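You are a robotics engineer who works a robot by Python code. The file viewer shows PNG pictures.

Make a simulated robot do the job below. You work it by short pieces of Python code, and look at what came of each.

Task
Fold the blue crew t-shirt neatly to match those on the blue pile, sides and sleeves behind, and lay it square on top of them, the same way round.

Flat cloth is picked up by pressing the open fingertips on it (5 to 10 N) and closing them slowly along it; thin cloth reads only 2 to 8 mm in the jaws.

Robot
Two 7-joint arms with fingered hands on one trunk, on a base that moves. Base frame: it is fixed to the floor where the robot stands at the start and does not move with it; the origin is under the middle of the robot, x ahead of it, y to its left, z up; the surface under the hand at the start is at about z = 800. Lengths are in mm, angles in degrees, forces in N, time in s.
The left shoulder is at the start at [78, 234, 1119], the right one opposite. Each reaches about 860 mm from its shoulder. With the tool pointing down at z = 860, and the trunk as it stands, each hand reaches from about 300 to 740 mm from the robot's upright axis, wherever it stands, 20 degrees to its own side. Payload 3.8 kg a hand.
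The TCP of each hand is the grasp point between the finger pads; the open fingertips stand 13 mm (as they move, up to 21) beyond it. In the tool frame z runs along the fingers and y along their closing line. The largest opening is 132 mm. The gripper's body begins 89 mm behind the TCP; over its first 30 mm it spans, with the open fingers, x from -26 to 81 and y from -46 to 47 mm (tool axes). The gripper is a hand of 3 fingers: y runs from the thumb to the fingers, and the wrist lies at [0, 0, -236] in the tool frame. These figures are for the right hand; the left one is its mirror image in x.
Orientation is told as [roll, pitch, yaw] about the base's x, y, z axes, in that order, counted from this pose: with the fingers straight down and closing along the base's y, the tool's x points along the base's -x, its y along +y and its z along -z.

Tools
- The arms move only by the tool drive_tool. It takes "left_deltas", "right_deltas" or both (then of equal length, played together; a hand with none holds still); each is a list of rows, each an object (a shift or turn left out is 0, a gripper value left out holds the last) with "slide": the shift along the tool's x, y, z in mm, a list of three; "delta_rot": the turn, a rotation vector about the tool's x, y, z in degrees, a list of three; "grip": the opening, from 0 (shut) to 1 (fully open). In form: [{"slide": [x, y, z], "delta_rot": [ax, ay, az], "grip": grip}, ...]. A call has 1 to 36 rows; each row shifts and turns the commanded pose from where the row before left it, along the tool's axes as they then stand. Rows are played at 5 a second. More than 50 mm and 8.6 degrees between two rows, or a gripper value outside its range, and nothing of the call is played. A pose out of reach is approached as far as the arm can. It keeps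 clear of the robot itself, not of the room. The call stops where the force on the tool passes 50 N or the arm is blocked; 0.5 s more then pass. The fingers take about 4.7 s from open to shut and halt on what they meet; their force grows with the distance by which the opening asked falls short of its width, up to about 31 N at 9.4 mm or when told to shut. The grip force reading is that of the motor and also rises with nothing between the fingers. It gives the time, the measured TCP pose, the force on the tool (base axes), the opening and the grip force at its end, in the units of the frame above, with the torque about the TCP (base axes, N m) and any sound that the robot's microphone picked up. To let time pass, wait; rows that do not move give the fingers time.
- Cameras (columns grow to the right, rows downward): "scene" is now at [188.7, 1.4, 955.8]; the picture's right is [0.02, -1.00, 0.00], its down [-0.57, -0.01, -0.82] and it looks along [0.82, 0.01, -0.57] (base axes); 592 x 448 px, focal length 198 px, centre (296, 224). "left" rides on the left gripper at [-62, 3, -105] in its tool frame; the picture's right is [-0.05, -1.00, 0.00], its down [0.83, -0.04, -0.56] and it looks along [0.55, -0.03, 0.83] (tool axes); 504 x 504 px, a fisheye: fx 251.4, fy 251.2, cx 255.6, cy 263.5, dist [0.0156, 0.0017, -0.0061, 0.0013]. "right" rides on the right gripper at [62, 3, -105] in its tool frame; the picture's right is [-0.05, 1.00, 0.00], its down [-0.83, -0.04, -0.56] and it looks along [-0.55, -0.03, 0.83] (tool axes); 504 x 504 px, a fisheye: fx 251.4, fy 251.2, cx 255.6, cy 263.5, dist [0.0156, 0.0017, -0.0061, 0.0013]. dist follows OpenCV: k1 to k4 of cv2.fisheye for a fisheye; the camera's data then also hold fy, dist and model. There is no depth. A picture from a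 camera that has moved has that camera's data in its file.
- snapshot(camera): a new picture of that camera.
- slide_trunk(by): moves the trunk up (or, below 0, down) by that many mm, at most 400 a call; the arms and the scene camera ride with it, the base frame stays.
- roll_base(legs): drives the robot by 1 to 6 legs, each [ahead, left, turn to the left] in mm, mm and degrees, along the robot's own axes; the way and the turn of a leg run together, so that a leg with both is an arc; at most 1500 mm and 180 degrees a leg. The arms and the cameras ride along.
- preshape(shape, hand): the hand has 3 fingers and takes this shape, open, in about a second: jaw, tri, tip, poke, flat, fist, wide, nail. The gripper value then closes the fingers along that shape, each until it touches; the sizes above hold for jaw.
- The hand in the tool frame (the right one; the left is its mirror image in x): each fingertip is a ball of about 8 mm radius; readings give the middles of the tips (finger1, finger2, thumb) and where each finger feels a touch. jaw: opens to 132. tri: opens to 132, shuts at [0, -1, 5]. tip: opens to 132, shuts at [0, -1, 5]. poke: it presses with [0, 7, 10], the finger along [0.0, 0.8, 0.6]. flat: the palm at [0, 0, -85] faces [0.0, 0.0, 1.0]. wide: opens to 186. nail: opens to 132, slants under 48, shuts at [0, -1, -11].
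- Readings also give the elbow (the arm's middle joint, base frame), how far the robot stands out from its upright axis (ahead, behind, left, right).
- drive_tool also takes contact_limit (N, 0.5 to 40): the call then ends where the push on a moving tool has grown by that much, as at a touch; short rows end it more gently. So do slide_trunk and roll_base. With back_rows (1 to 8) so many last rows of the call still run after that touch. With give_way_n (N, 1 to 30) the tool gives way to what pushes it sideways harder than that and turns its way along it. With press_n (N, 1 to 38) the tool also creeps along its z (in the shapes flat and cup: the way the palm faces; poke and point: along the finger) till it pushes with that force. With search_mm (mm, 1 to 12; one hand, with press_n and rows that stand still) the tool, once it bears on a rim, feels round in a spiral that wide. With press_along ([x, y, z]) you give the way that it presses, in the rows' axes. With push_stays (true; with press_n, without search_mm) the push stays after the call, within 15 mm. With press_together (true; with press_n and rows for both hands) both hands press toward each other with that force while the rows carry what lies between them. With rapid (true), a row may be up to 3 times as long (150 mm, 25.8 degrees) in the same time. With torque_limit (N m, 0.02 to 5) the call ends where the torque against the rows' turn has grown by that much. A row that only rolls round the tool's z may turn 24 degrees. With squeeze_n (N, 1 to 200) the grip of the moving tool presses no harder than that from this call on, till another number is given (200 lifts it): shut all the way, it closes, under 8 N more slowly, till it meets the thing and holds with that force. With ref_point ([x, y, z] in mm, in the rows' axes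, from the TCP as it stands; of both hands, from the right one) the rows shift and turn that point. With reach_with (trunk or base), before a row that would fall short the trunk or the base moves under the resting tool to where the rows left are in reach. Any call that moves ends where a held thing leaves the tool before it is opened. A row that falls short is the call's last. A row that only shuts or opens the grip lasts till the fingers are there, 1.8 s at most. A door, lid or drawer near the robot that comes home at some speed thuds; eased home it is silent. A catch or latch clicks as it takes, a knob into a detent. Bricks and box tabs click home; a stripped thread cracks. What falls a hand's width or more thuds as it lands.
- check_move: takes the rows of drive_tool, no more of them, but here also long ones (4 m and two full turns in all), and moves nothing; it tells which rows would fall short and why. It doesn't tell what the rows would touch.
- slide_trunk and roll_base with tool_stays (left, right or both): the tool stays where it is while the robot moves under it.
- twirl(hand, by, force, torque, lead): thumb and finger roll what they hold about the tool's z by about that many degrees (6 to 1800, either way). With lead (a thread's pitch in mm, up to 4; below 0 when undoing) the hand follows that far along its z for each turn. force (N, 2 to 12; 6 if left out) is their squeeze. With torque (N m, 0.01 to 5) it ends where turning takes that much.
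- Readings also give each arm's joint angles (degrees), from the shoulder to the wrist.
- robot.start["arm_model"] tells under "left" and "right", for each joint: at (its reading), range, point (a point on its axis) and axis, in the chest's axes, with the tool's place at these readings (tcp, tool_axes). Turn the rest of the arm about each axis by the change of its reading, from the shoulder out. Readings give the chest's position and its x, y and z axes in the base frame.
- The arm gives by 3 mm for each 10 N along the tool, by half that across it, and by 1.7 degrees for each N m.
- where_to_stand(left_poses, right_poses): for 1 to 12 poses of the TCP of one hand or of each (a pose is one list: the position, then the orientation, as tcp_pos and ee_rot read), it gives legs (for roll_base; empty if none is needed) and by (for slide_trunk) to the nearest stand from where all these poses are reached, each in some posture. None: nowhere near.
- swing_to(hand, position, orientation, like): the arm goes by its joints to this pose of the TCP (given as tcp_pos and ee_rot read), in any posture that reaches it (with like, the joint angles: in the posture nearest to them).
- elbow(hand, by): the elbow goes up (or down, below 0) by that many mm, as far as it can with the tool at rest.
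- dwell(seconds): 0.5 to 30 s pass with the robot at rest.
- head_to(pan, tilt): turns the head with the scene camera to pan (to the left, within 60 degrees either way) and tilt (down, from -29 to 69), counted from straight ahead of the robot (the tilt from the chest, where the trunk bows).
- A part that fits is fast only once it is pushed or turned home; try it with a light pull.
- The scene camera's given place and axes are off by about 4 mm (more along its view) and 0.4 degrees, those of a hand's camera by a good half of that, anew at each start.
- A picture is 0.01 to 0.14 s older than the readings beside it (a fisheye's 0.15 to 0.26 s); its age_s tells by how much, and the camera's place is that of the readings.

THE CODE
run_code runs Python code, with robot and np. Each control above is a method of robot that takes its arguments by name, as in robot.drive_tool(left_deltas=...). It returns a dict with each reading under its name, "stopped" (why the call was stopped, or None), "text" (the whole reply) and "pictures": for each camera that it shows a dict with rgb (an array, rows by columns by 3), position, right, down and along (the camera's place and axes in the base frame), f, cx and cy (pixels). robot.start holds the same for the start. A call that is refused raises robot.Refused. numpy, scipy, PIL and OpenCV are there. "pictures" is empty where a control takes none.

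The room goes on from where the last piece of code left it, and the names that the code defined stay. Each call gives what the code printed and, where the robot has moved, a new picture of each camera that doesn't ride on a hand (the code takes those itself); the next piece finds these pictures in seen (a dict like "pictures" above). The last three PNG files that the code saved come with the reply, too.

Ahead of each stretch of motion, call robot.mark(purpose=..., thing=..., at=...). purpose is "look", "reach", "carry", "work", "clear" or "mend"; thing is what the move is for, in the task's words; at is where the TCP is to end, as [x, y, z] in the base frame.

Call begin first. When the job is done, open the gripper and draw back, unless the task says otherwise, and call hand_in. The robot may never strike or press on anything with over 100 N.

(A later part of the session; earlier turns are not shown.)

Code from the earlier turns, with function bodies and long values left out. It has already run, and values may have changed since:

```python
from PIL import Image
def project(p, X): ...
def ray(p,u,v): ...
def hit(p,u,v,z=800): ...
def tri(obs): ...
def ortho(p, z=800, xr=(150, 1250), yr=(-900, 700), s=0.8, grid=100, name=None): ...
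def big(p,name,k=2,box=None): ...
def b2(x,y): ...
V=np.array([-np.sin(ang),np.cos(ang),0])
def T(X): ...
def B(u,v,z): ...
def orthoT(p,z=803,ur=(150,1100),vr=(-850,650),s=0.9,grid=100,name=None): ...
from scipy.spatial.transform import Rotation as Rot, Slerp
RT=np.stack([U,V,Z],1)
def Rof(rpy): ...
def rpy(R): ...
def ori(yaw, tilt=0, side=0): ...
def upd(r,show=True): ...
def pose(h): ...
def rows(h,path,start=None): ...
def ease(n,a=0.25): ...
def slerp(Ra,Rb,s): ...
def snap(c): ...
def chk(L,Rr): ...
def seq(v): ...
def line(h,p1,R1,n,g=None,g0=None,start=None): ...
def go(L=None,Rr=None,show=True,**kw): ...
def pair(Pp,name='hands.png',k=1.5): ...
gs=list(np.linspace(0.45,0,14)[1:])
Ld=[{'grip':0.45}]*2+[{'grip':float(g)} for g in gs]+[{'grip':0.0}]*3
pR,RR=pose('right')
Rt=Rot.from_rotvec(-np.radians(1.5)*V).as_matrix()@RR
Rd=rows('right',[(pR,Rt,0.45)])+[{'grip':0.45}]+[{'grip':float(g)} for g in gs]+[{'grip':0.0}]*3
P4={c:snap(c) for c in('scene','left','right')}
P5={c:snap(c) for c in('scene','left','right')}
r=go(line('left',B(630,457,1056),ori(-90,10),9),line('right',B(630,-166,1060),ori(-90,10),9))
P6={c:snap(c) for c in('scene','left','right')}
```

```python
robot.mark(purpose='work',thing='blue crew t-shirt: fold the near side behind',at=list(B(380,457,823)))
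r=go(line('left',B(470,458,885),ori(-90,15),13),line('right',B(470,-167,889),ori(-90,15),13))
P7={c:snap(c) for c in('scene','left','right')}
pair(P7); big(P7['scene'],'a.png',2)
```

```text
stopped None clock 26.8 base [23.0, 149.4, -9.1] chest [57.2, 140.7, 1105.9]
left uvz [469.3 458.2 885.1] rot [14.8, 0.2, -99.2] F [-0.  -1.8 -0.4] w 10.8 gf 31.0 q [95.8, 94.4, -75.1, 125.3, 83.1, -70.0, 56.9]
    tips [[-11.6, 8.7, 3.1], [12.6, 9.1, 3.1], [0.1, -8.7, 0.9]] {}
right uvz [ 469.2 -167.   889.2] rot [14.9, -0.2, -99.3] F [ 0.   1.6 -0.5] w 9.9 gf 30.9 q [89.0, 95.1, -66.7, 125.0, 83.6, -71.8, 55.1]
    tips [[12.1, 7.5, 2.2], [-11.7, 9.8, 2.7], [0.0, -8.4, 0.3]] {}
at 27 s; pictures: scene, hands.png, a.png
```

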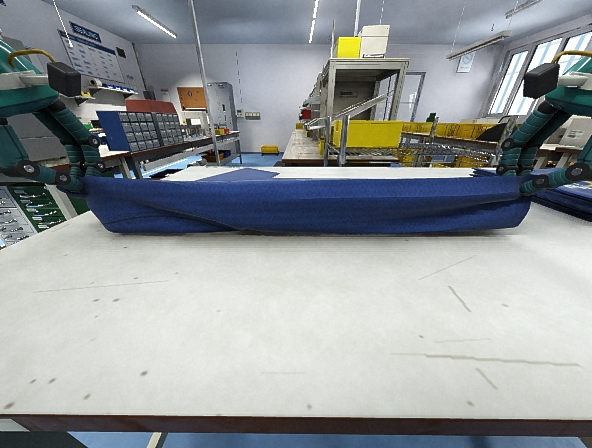

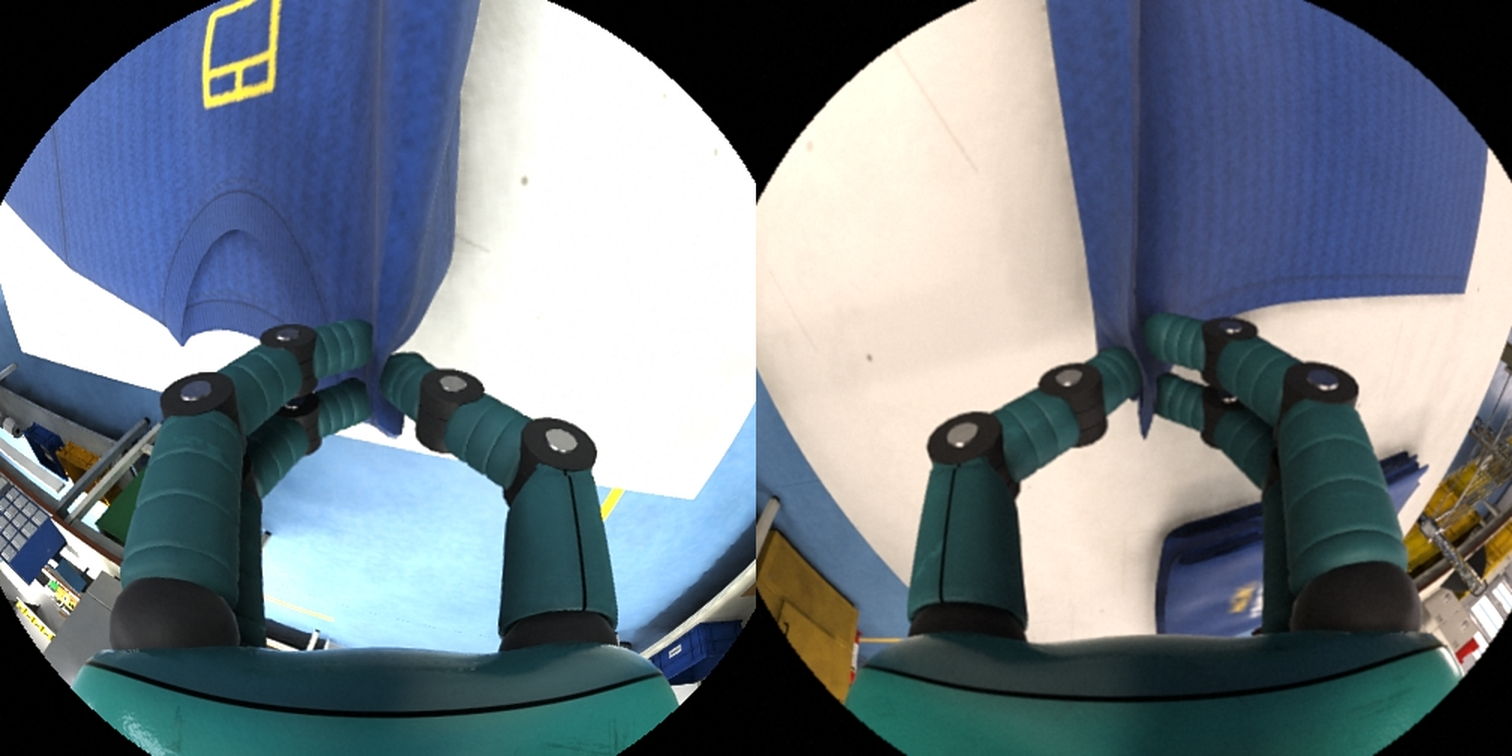

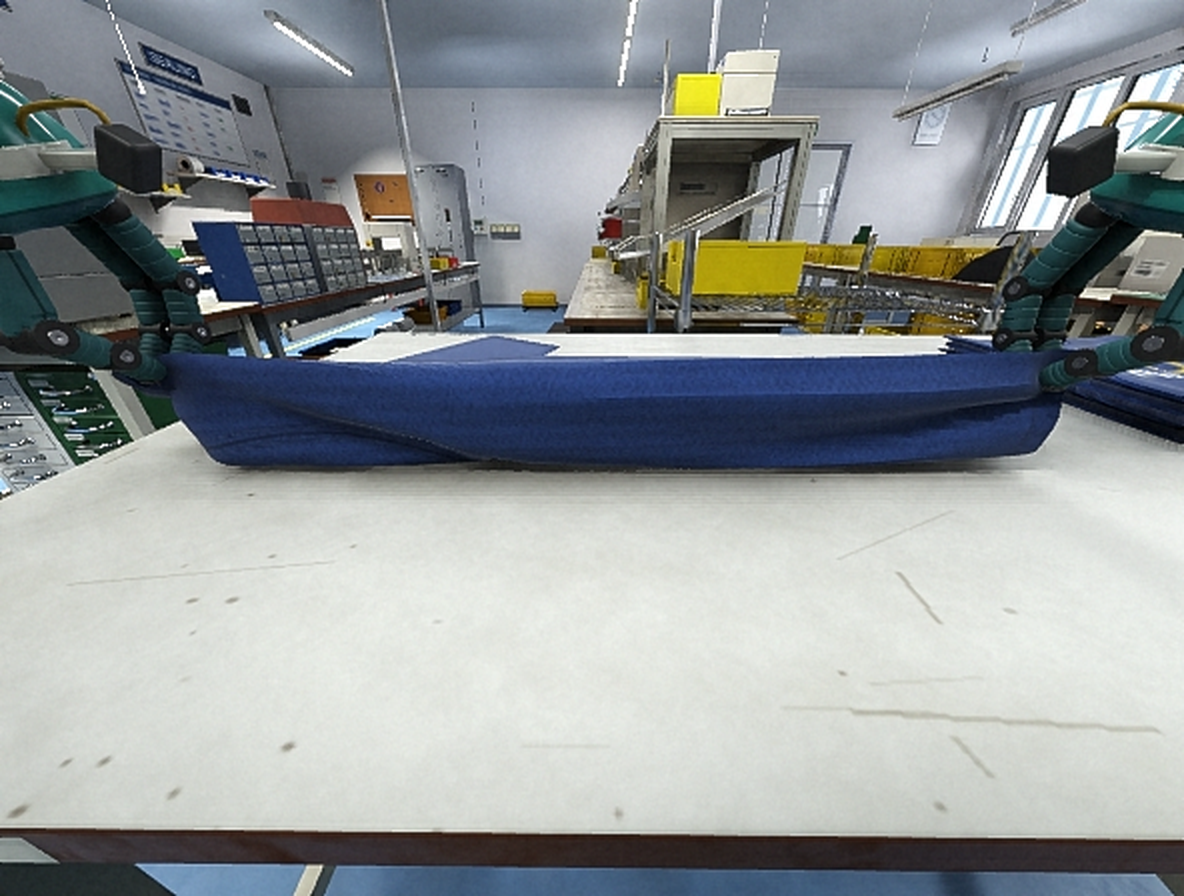

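```python
def curve(h,pts,Rs,n,g=None,start=None,a=0.25):
    # smooth path through waypoints (table-free, base coordinates), eased by arc length
    from scipy.interpolate import CubicSpline, PchipInterpolator
    p0,Ra=start if start is not None else pose(h)
    W=np.array([p0]+list(pts)); RR=[Ra]+list(Rs)
    d=np.r_[0,np.cumsum(np.maximum(np.linalg.norm(np.diff(W,axis=0),axis=1),1e-3))]; d/=d[-1]
    Wt=W@RT
    f=PchipInterpolator(d,Wt); sl=Slerp(d,Rot.from_matrix(RR))
    return [(RT@f(min(s,1)),sl(min(s,1)).as_matrix(),g) for s in ease(n,a)]
L=curve('left',[B(410,457,840),B(378,454,821)],[ori(-90,16),ori(-90,17)],9)
Rr=curve('right',[B(410,-166,844),B(378,-163,825)],[ori(-90,16),ori(-90,17)],9)
chk(L,Rr)
r=go(L,Rr)
P8={c:snap(c) for c in('scene','left','right')}
pair(P8); big(P8['scene'],'a.png',2); orthoT(P8['scene'],z=806,ur=(200,1050),vr=(-350,650),s=1.2,grid=50,name='b.png')
```

```text
every row is in reach
left fingertips at the last pose, as now bent (base frame): [[455.0, 372.0, 821.0], [458.0, 395.0, 821.0], [440.0, 386.0, 818.0]]
right fingertips at the last pose, as now bent (base frame): [[357.0, -212.0, 825.0], [354.0, -236.0, 825.0], [340.0, -221.0, 822.0]]
stopped None clock 29.6 base [23.0, 149.4, -9.1] chest [57.2, 140.7, 1105.9]
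left uvz [378.6 453.5 820.4] rot [16.9, -0.5, -99.7] F [ 0.3 -0.8  0. ] w 10.8 gf 31.2 q [83.2, 101.6, -79.2, 143.7, 62.9, -60.5, 72.6]
    tips [[-11.6, 8.7, 3.1], [12.6, 9.1, 3.1], [0.1, -8.7, 0.9]] {}
right uvz [ 378.6 -163.1  825.2] rot [16.8, 0.2, -99.3] F [0.1 0.6 0.2] w 9.9 gf 31.5 q [76.3, 102.9, -70.9, 143.6, 64.9, -61.0, 70.7]
    tips [[12.1, 7.5, 2.2], [-11.7, 9.8, 2.7], [0.0, -8.4, 0.3]] {}
at 30 s; pictures: scene, hands.png, a.png, b.png
```

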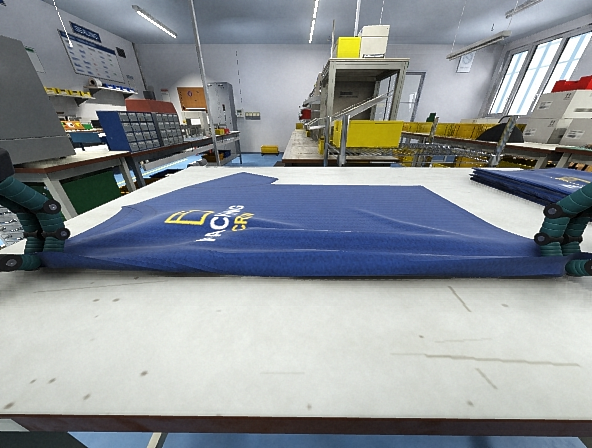

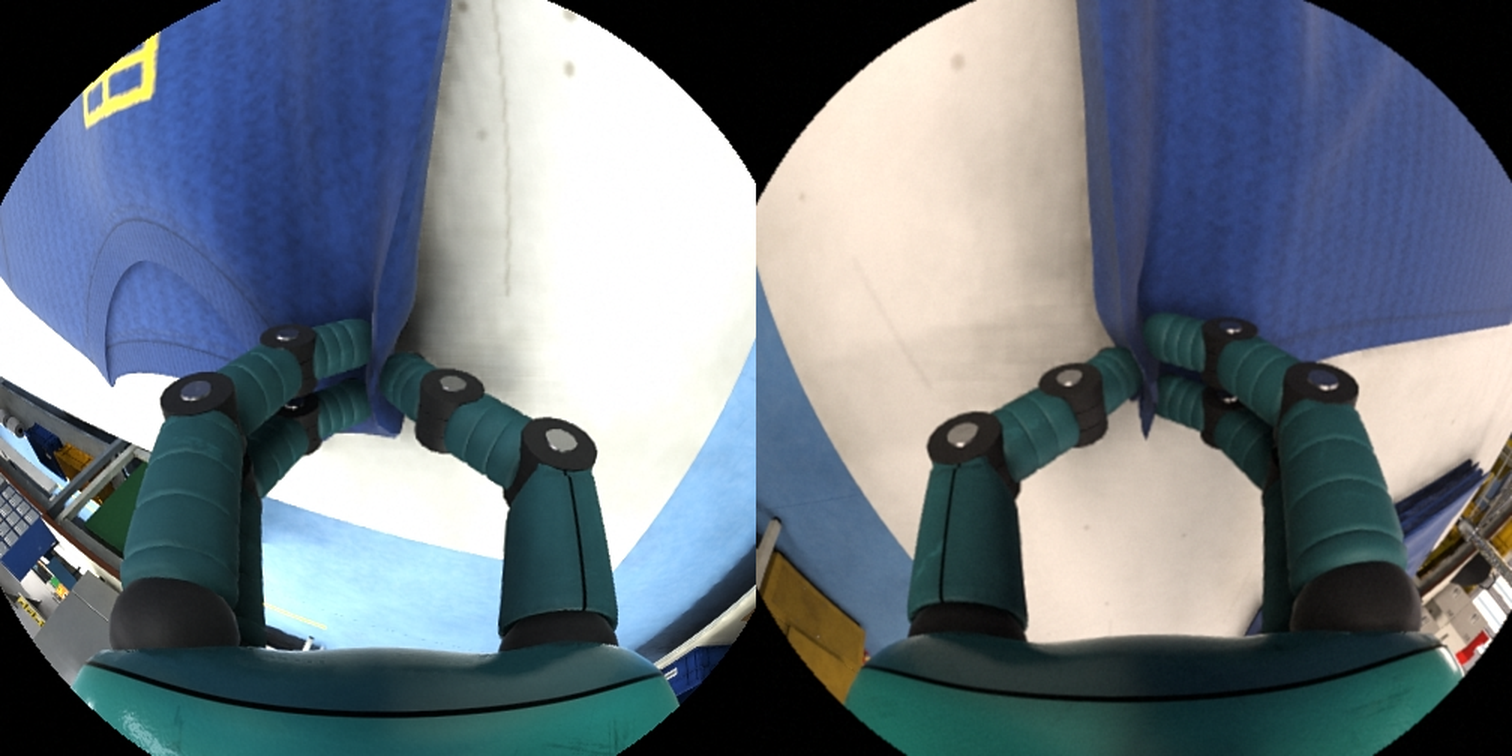

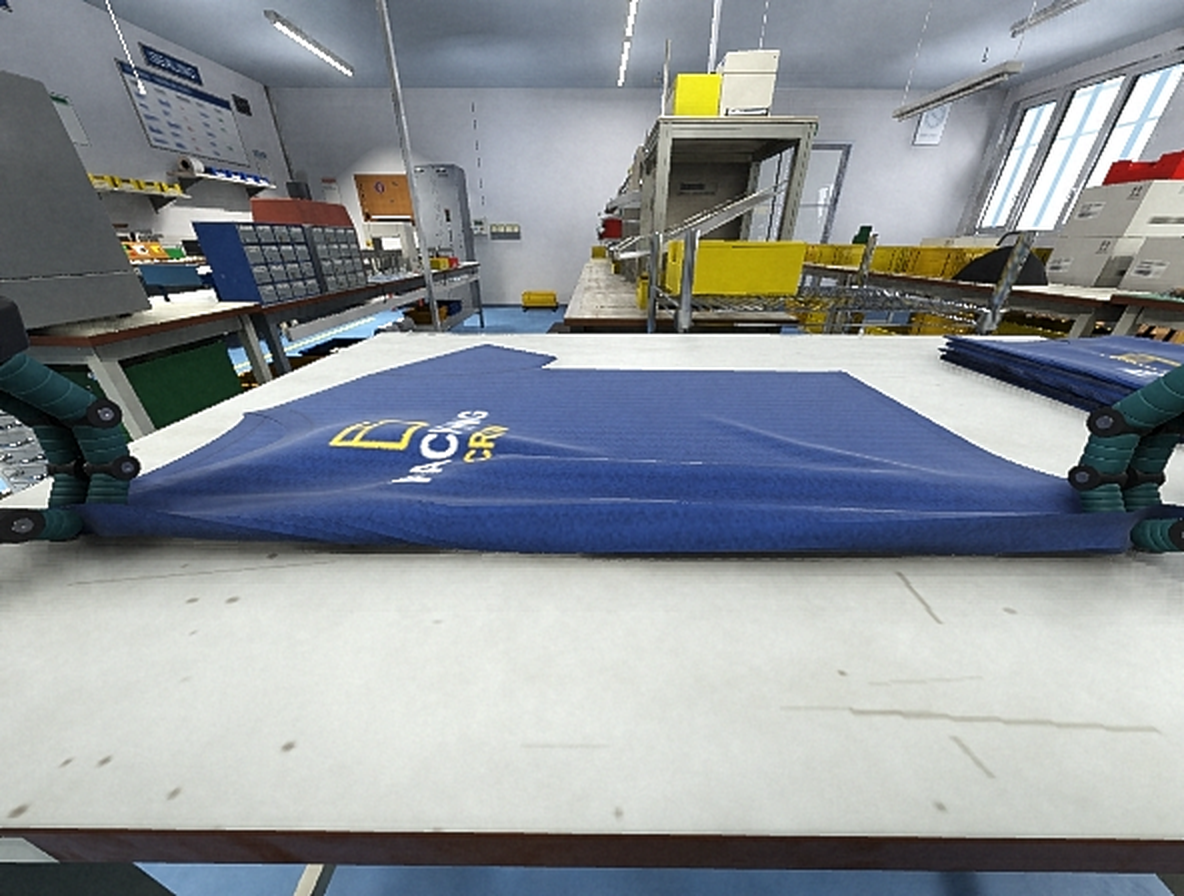

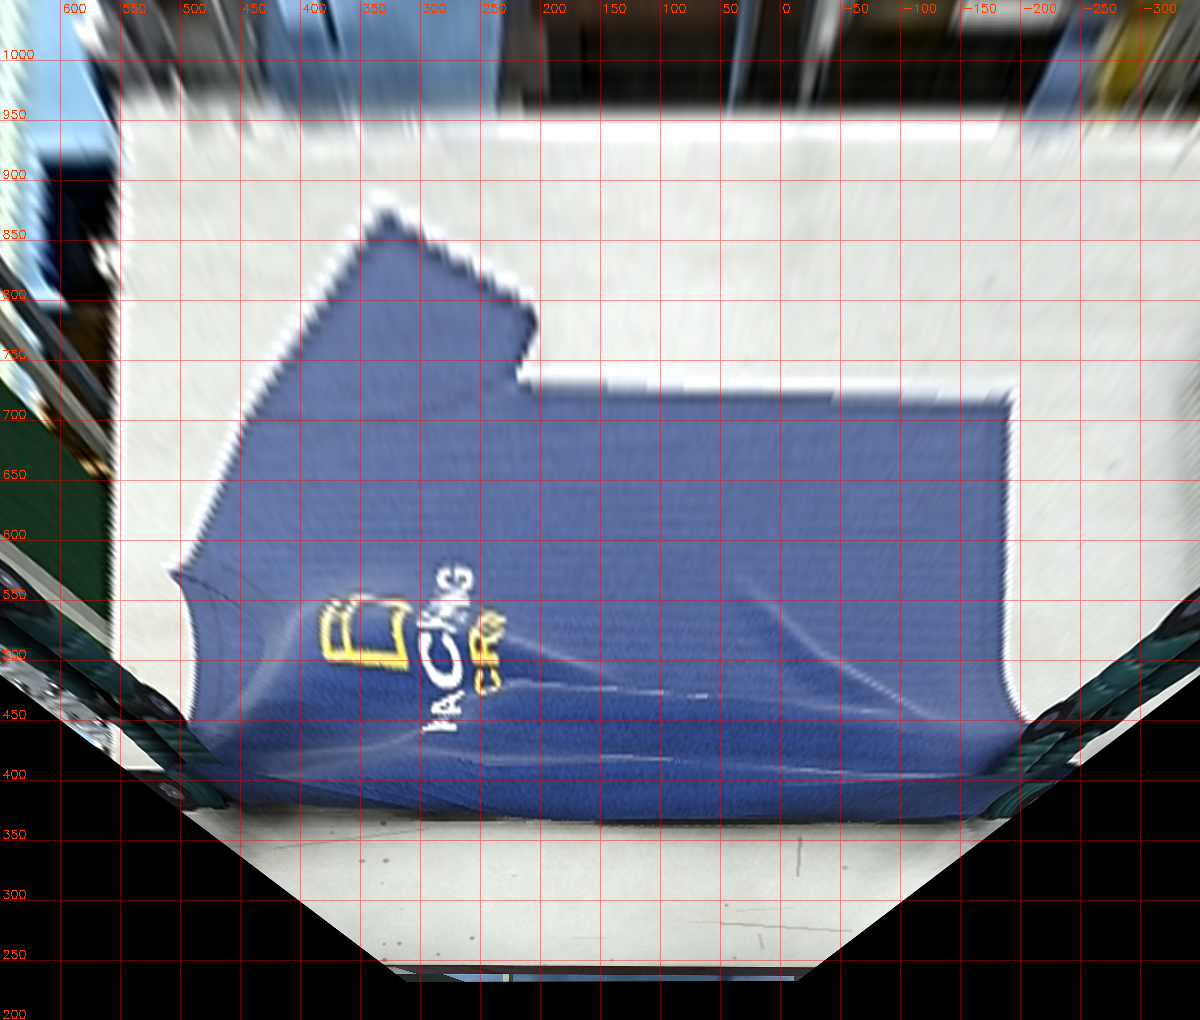

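```python
def enh(p,box,k,name,gain=1.8):
    im=p['rgb'][box[1]:box[3],box[0]:box[2]].astype(float)
    im=np.clip(255*(im/255*gain)**0.9,0,255).astype('u1')
    Image.fromarray(im).resize((int(im.shape[1]*k),int(im.shape[0]*k)),Image.BICUBIC).save(name)
def avg(c,n=6):
    ps=[snap(c) for _ in range(n)]; p=dict(ps[0]); p['rgb']=np.mean([q['rgb'] for q in ps],0).round().astype('u1'); return p
p=avg('scene')
enh(p,(20,160,320,290),5,'a.png'); enh(p,(280,160,580,290),5,'b.png')
enh(P7['scene'],(60,150,360,260),5,'c.png',2.2)
```

```text
at 30 s; pictures: a.png, b.png, c.png
```

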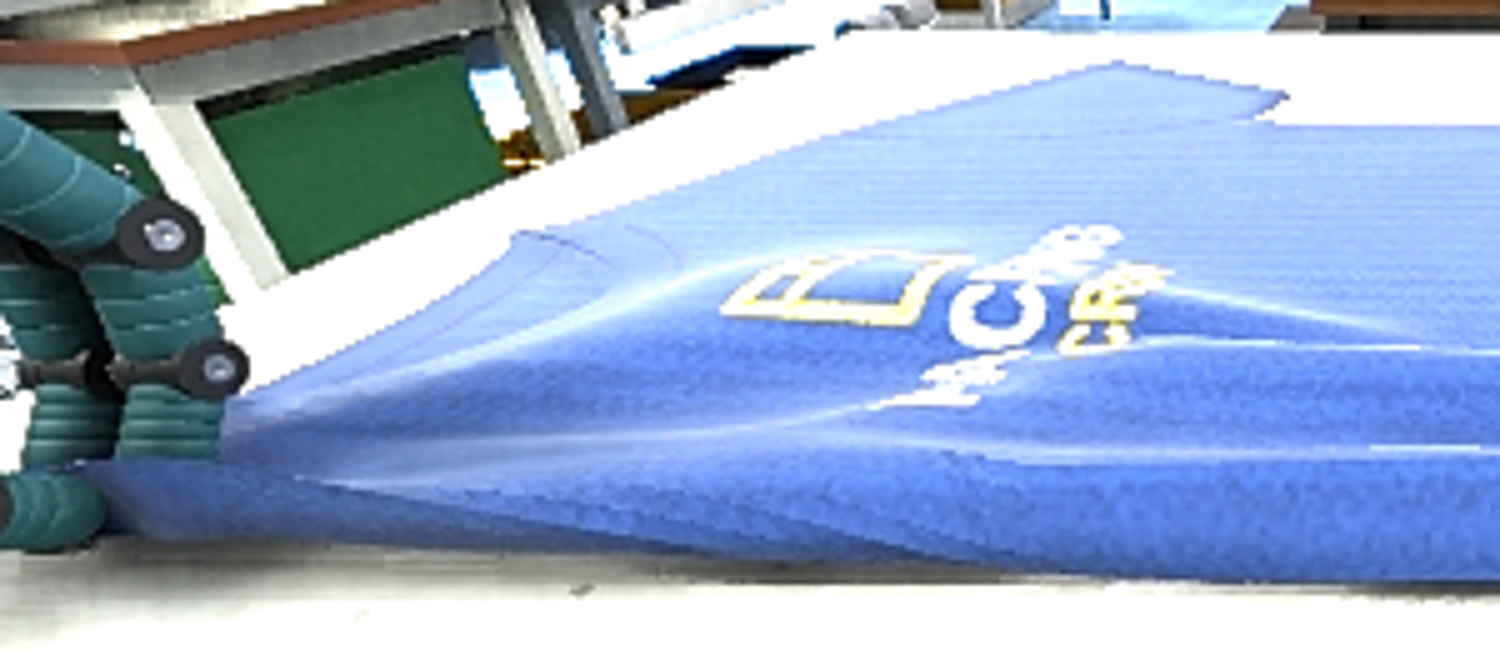

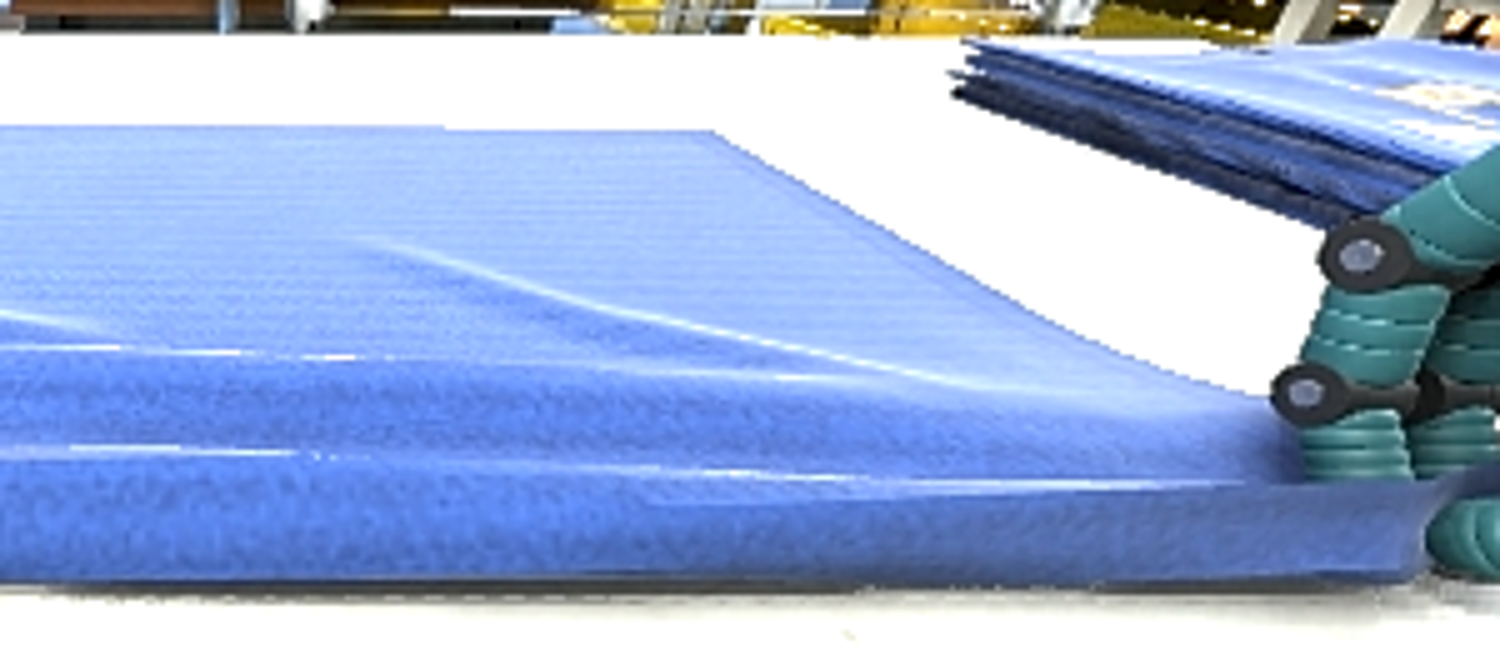

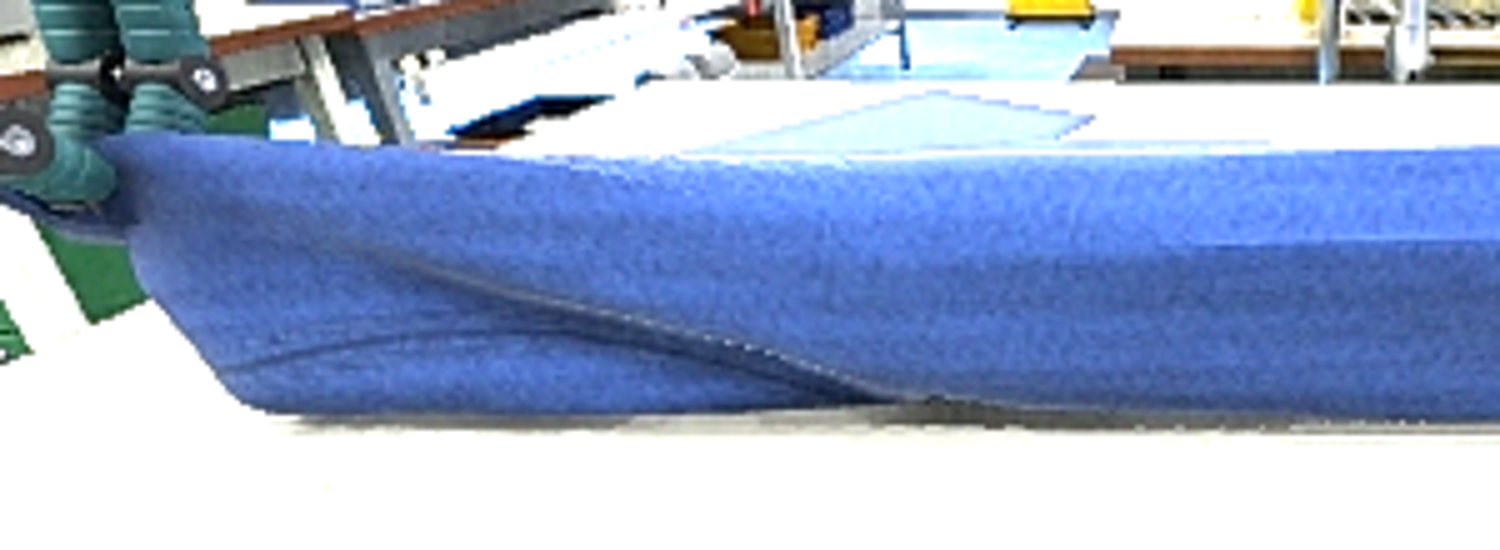

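```python
pl=P8['left']; ps=P8['scene']
for a,b in [((164.4,222.4),(153/1.5,98/1.5)),((175,212.4),(88/1.5,127/1.5)),((122.5,206.5),(112/1.5,386/1.5))]:
    X,res=tri([(ps,*a),(pl,*b)]); print(T(X),np.round(res,1))
enh(avg('left'),(0,0,330,300),4,'a.png',1.2)
enh(avg('right'),(180,0,504,300),4,'b.png',1.6)
```

```text
[469.7 356.2 821.6] [0.7 0.7]
[507.4 358.6 824.1] [1.7 1.7]
[575.6 512.2 802.8] [1.7 1.7]
at 30 s; pictures: a.png, b.png
```

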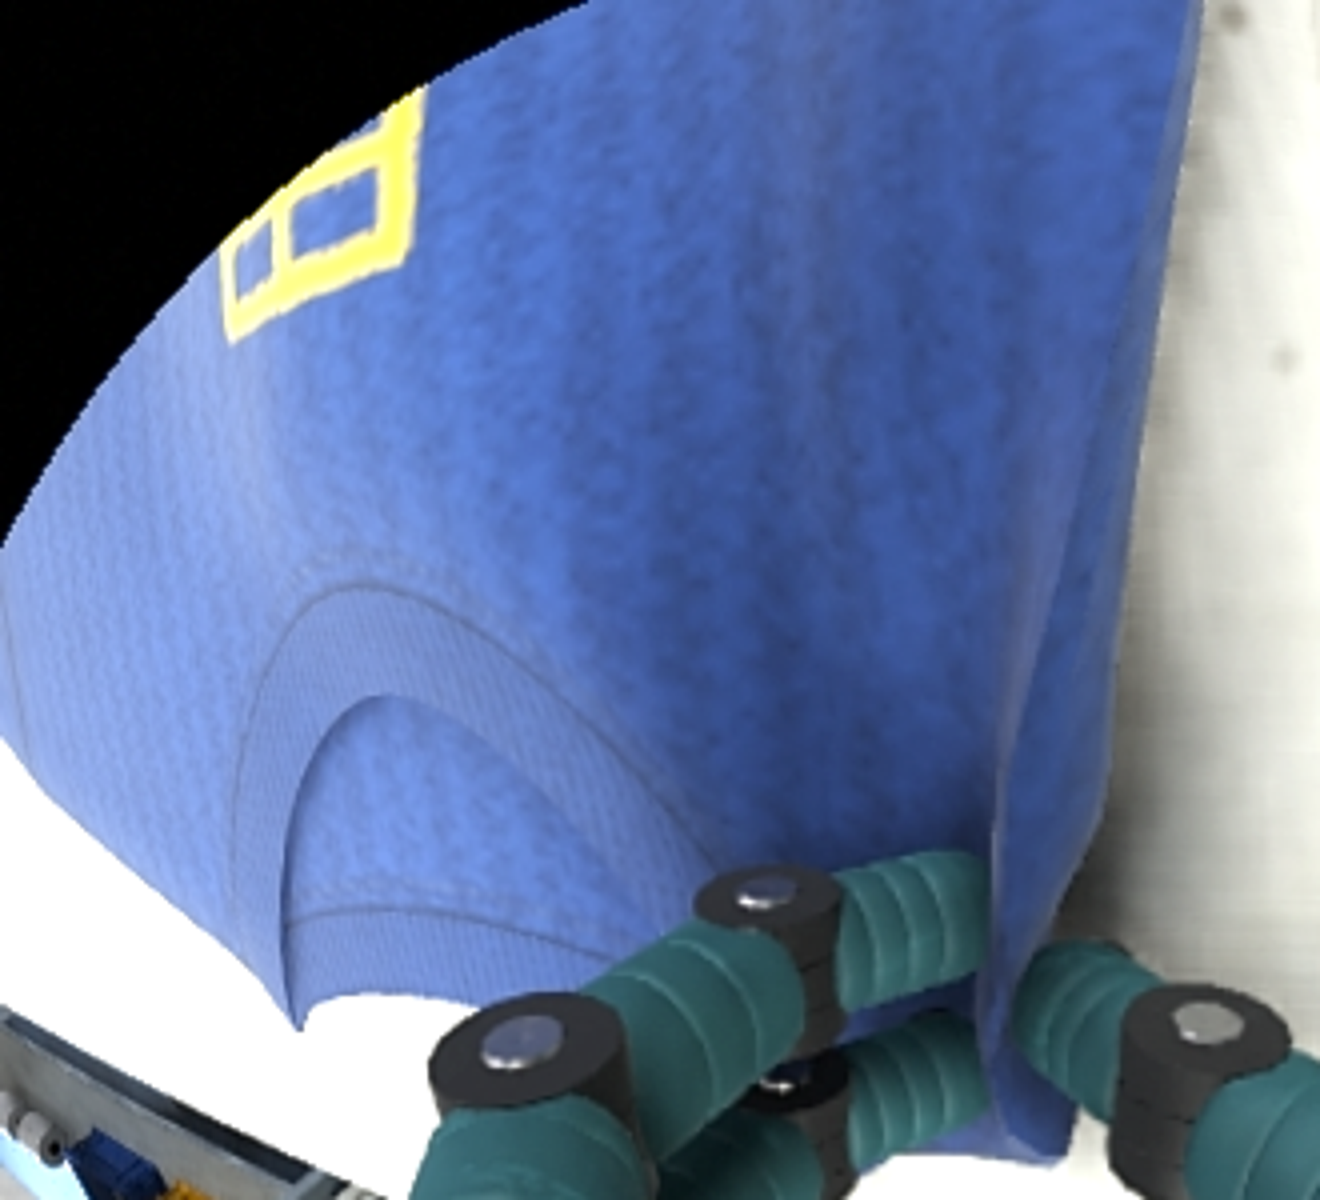

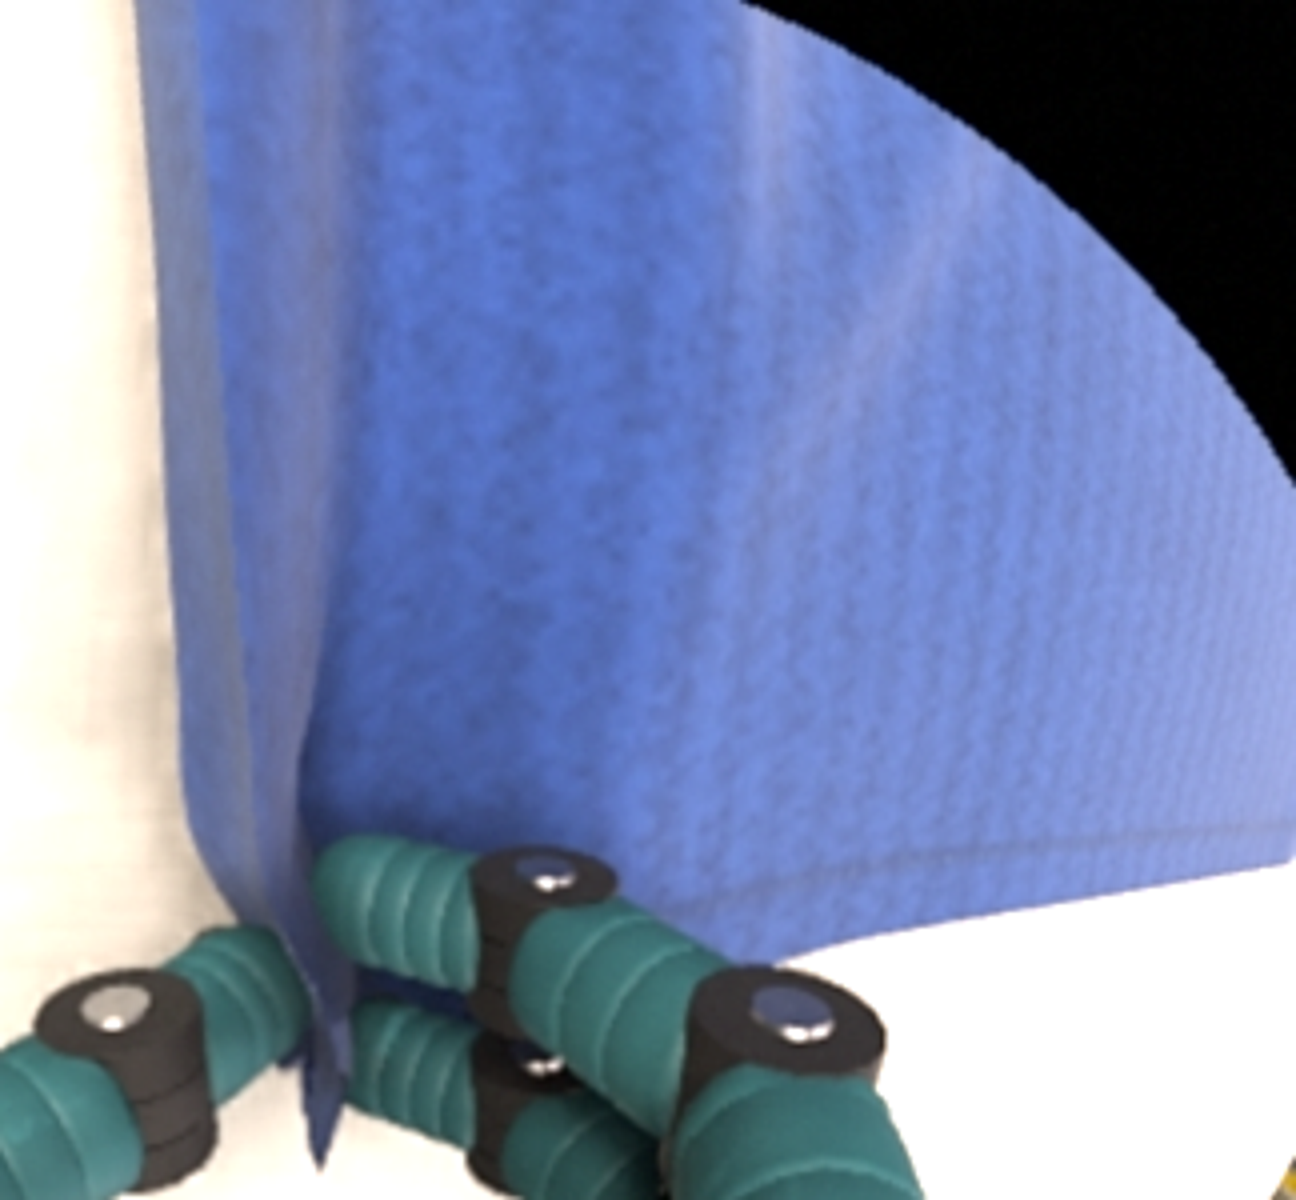

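```python
robot.mark(purpose='clear',thing='blue crew t-shirt',at=list(B(378,454,865)))
def rel(h,v,dz):
    p0,Ra=pose(h); out=[]
    gs=[0.1,0.15,0.2,0.25,0.29,0.33]
    for i,g in enumerate(gs):
        s=(i+1)/len(gs)
        out.append((p0+B(-3*s,0,9*s*s),slerp(Ra,ori(-90,13),s),g))
    return out
L=rel('left',454,0); Rr=rel('right',-163,4)
r=go(L,Rr)
Pa={c:snap(c) for c in('scene','left','right')}
pair(Pa); big(Pa['scene'],'a.png',2)
```

```text
stopped None clock 31.5 base [23.0, 149.4, -9.1] chest [57.2, 140.7, 1105.9]
left uvz [375.3 453.6 830.3] rot [13.4, 0.0, -99.2] F [-0.2 -0.2 -0.2] w 42.0 gf 0.1 q [85.6, 101.2, -77.9, 142.4, 70.4, -63.7, 69.4]
    tips [[-12.1, 29.0, 5.0], [11.7, 30.0, 5.6], [0.0, -30.8, 4.2]] {}
right uvz [ 375.1 -163.   834.3] rot [13.2, 0.2, -99.3] F [-0.2 -0.2 -0.3] w 41.4 gf 0.0 q [78.4, 102.7, -69.6, 142.0, 72.6, -63.7, 66.7]
    tips [[12.0, 29.3, 6.6], [-12.0, 29.5, 5.6], [-0.4, -30.2, 4.3]] {}
at 31 s; pictures: scene, hands.png, a.png
```

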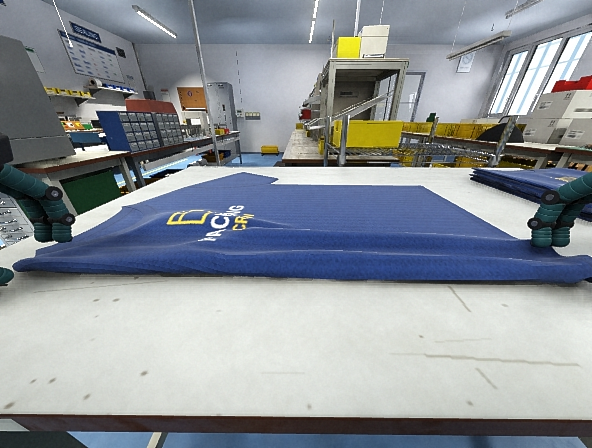

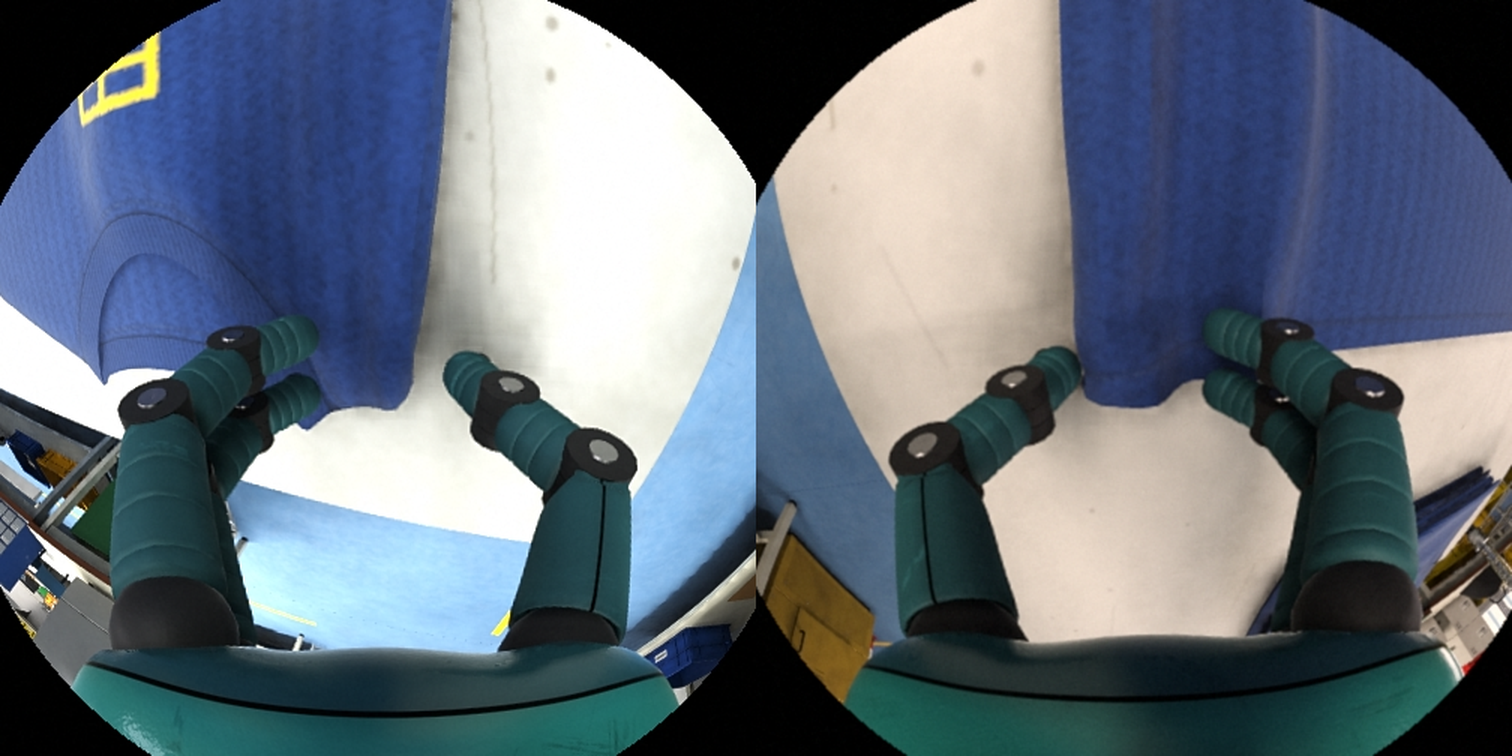

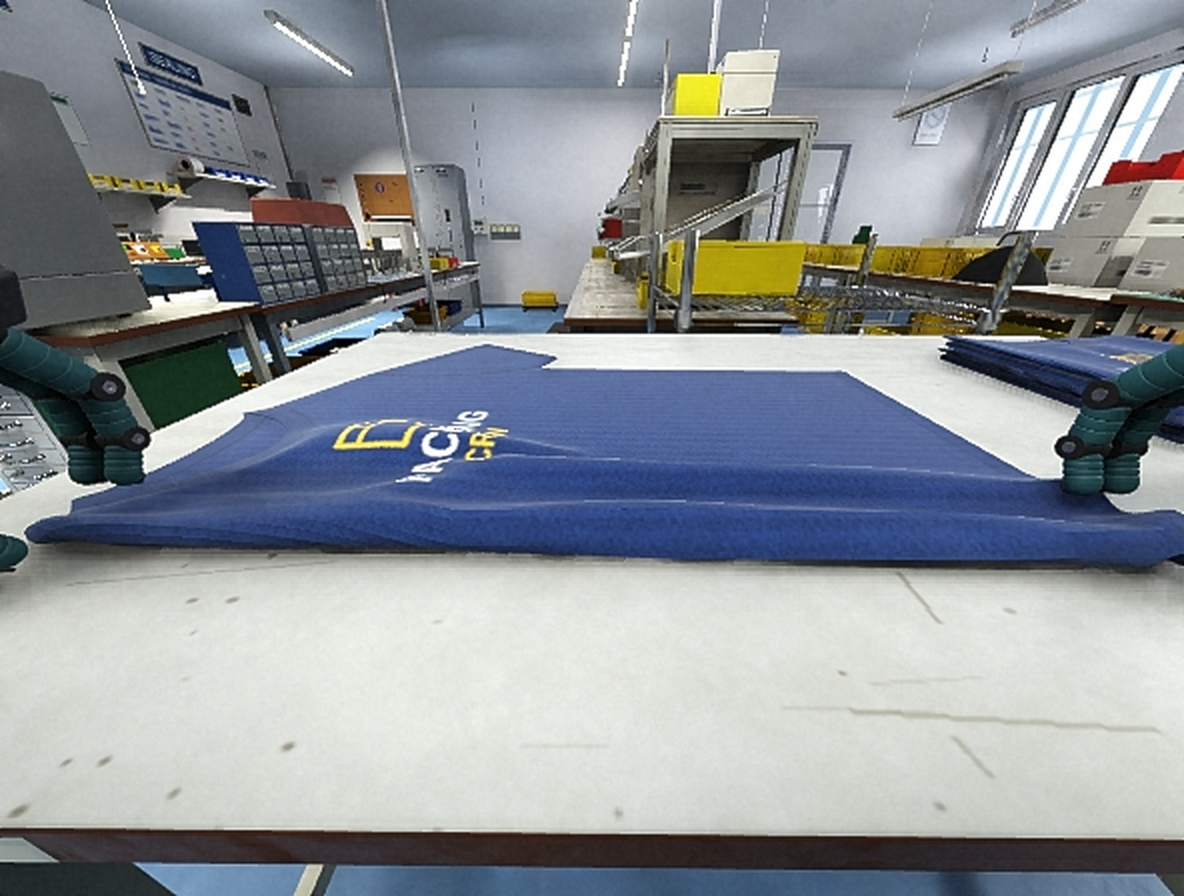

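```python
robot.mark(purpose='reach',thing='blue crew t-shirt: far fold line',at=list(B(625,452,816)))
L=curve('left',[B(385,453,870),B(470,452,905),B(600,450,885)],[ori(-90,10),ori(-90,5),ori(-90,0)],11,0.45)
Rr=curve('right',[B(385,-163,874),B(470,-162,909),B(600,-161,889)],[ori(-90,10),ori(-90,5),ori(-90,1)],11,0.45)
r=go(L,Rr)
Pb={c:avg(c,3) for c in('scene','left','right')}
pair(Pb)
orthoT(Pb['left'],z=804,ur=(300,900),vr=(250,600),s=1.7,grid=50,name='a.png')
orthoT(Pb['right'],z=804,ur=(300,900),vr=(-300,50),s=1.7,grid=50,name='b.png')
```

```text
stopped None clock 34.3 base [23.0, 149.4, -9.1] chest [56.6, 140.9, 1107.4]
left uvz [600.5 449.5 883.6] rot [0.0, 0.4, -99.5] F [-0.2  0.1  0.2] w 58.2 gf 0.0 q [101.5, 66.1, -74.5, 75.8, 94.5, -87.2, 32.3]
    tips [[-11.4, 37.0, 4.4], [11.5, 37.3, 6.1], [0.1, -37.7, 4.4]] {}
right uvz [ 600.3 -161.8  889.2] rot [1.3, 0.1, -99.6] F [-0.2  0.3  0.1] w 57.9 gf 0.0 q [98.7, 67.7, -69.6, 77.2, 92.4, -88.2, 32.2]
    tips [[12.0, 37.1, 5.8], [-11.9, 37.9, 5.5], [0.5, -37.8, 5.1]] {}
at 34 s; pictures: scene, hands.png, a.png, b.png
```

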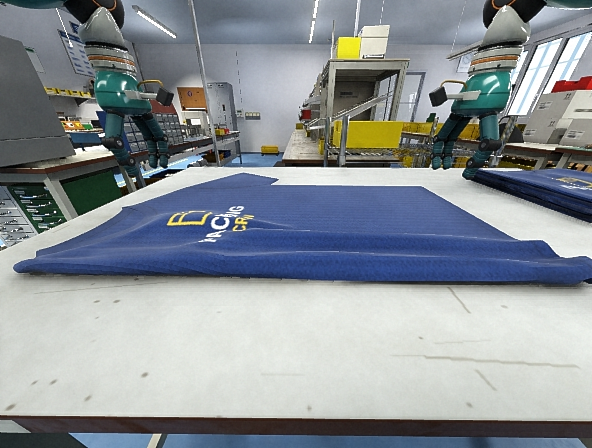

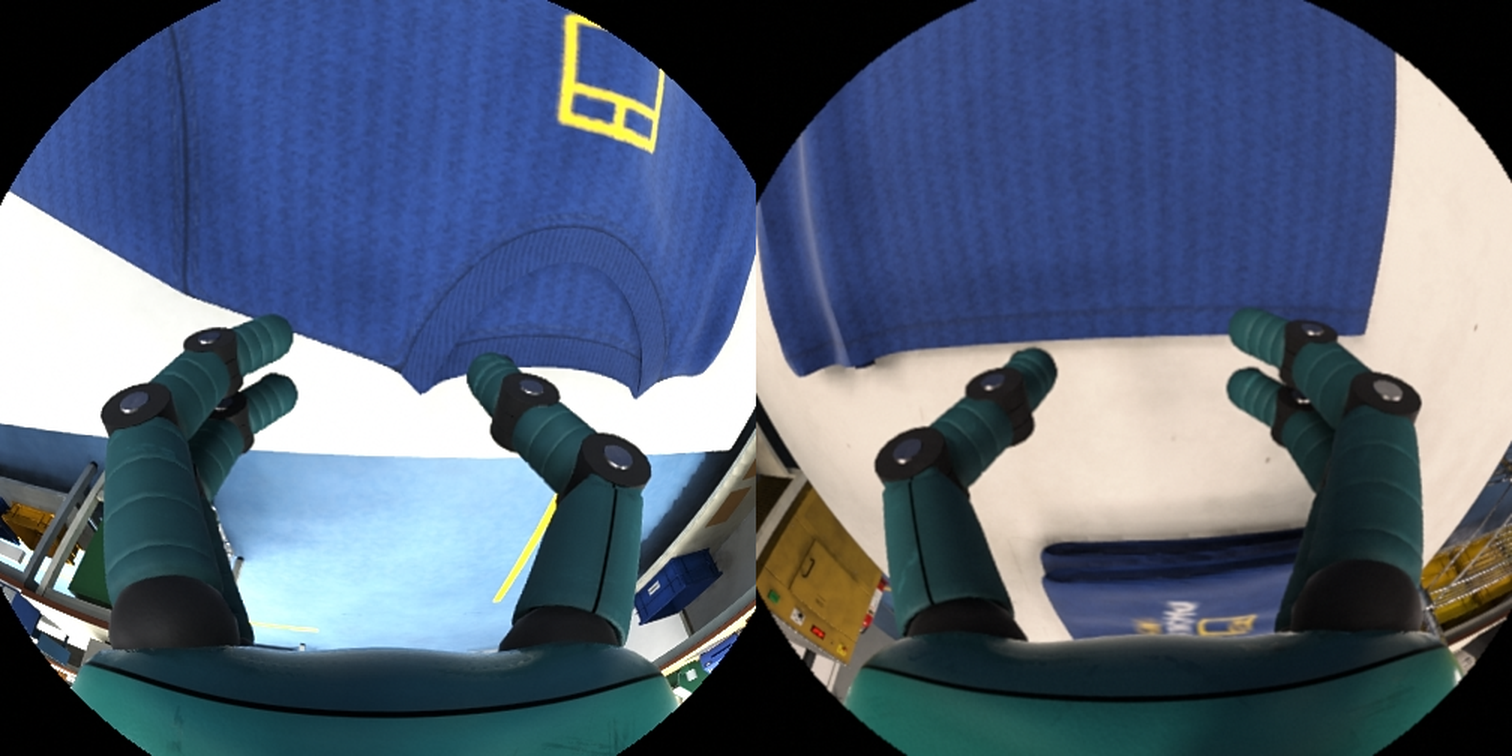

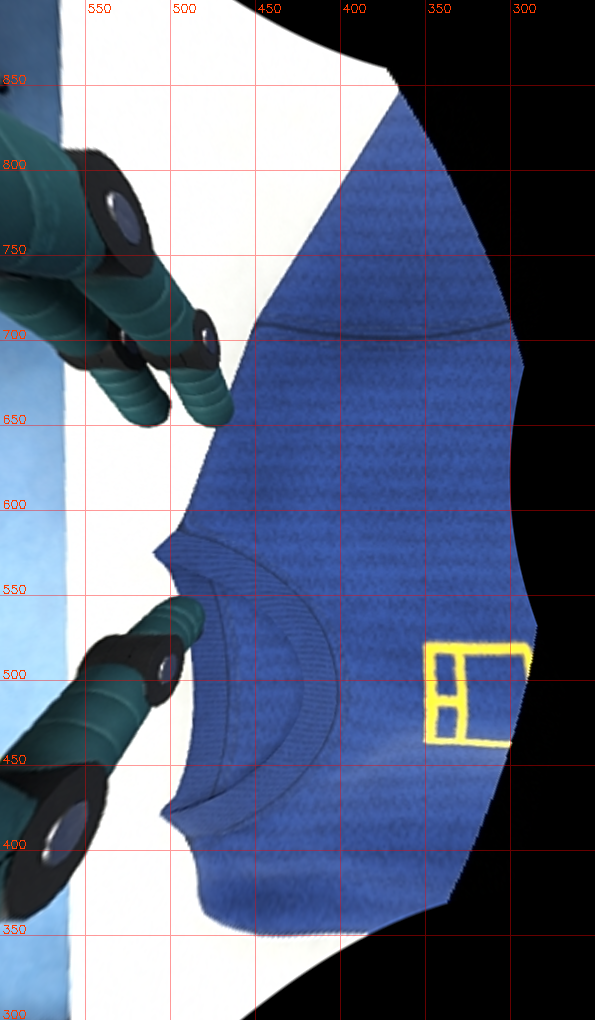

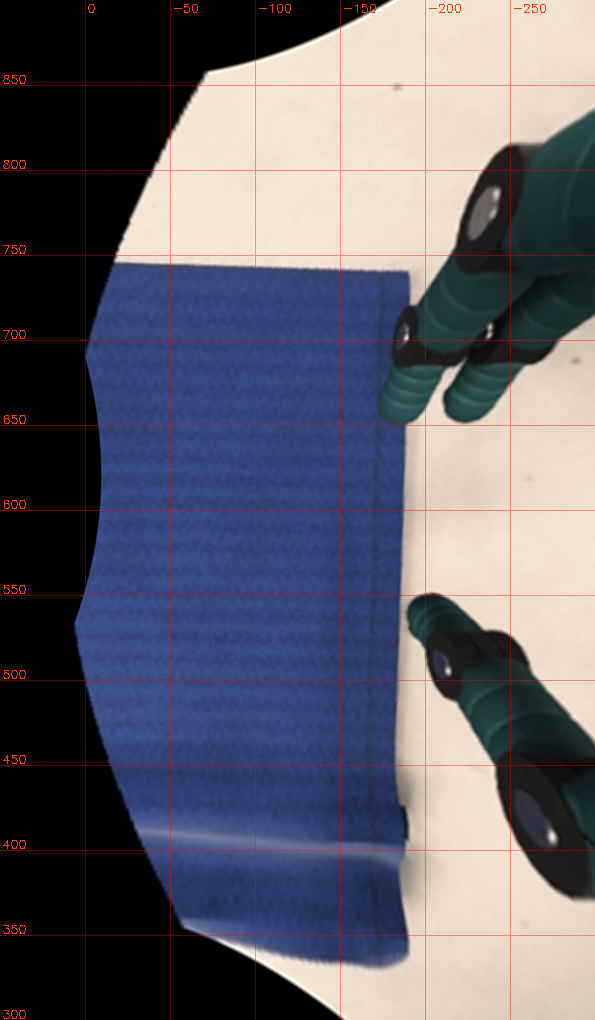

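```python
p=avg('right',8); enh(p,(0,170,130,280),9,'a.png',2.0)
p=avg('scene',8); enh(p,(440,205,592,300),9,'b.png',2.2)
enh(P8['right'],(200,190,400,320),6,'c.png',2.2)
```

```text
at 34 s; pictures: a.png, b.png, c.png
```

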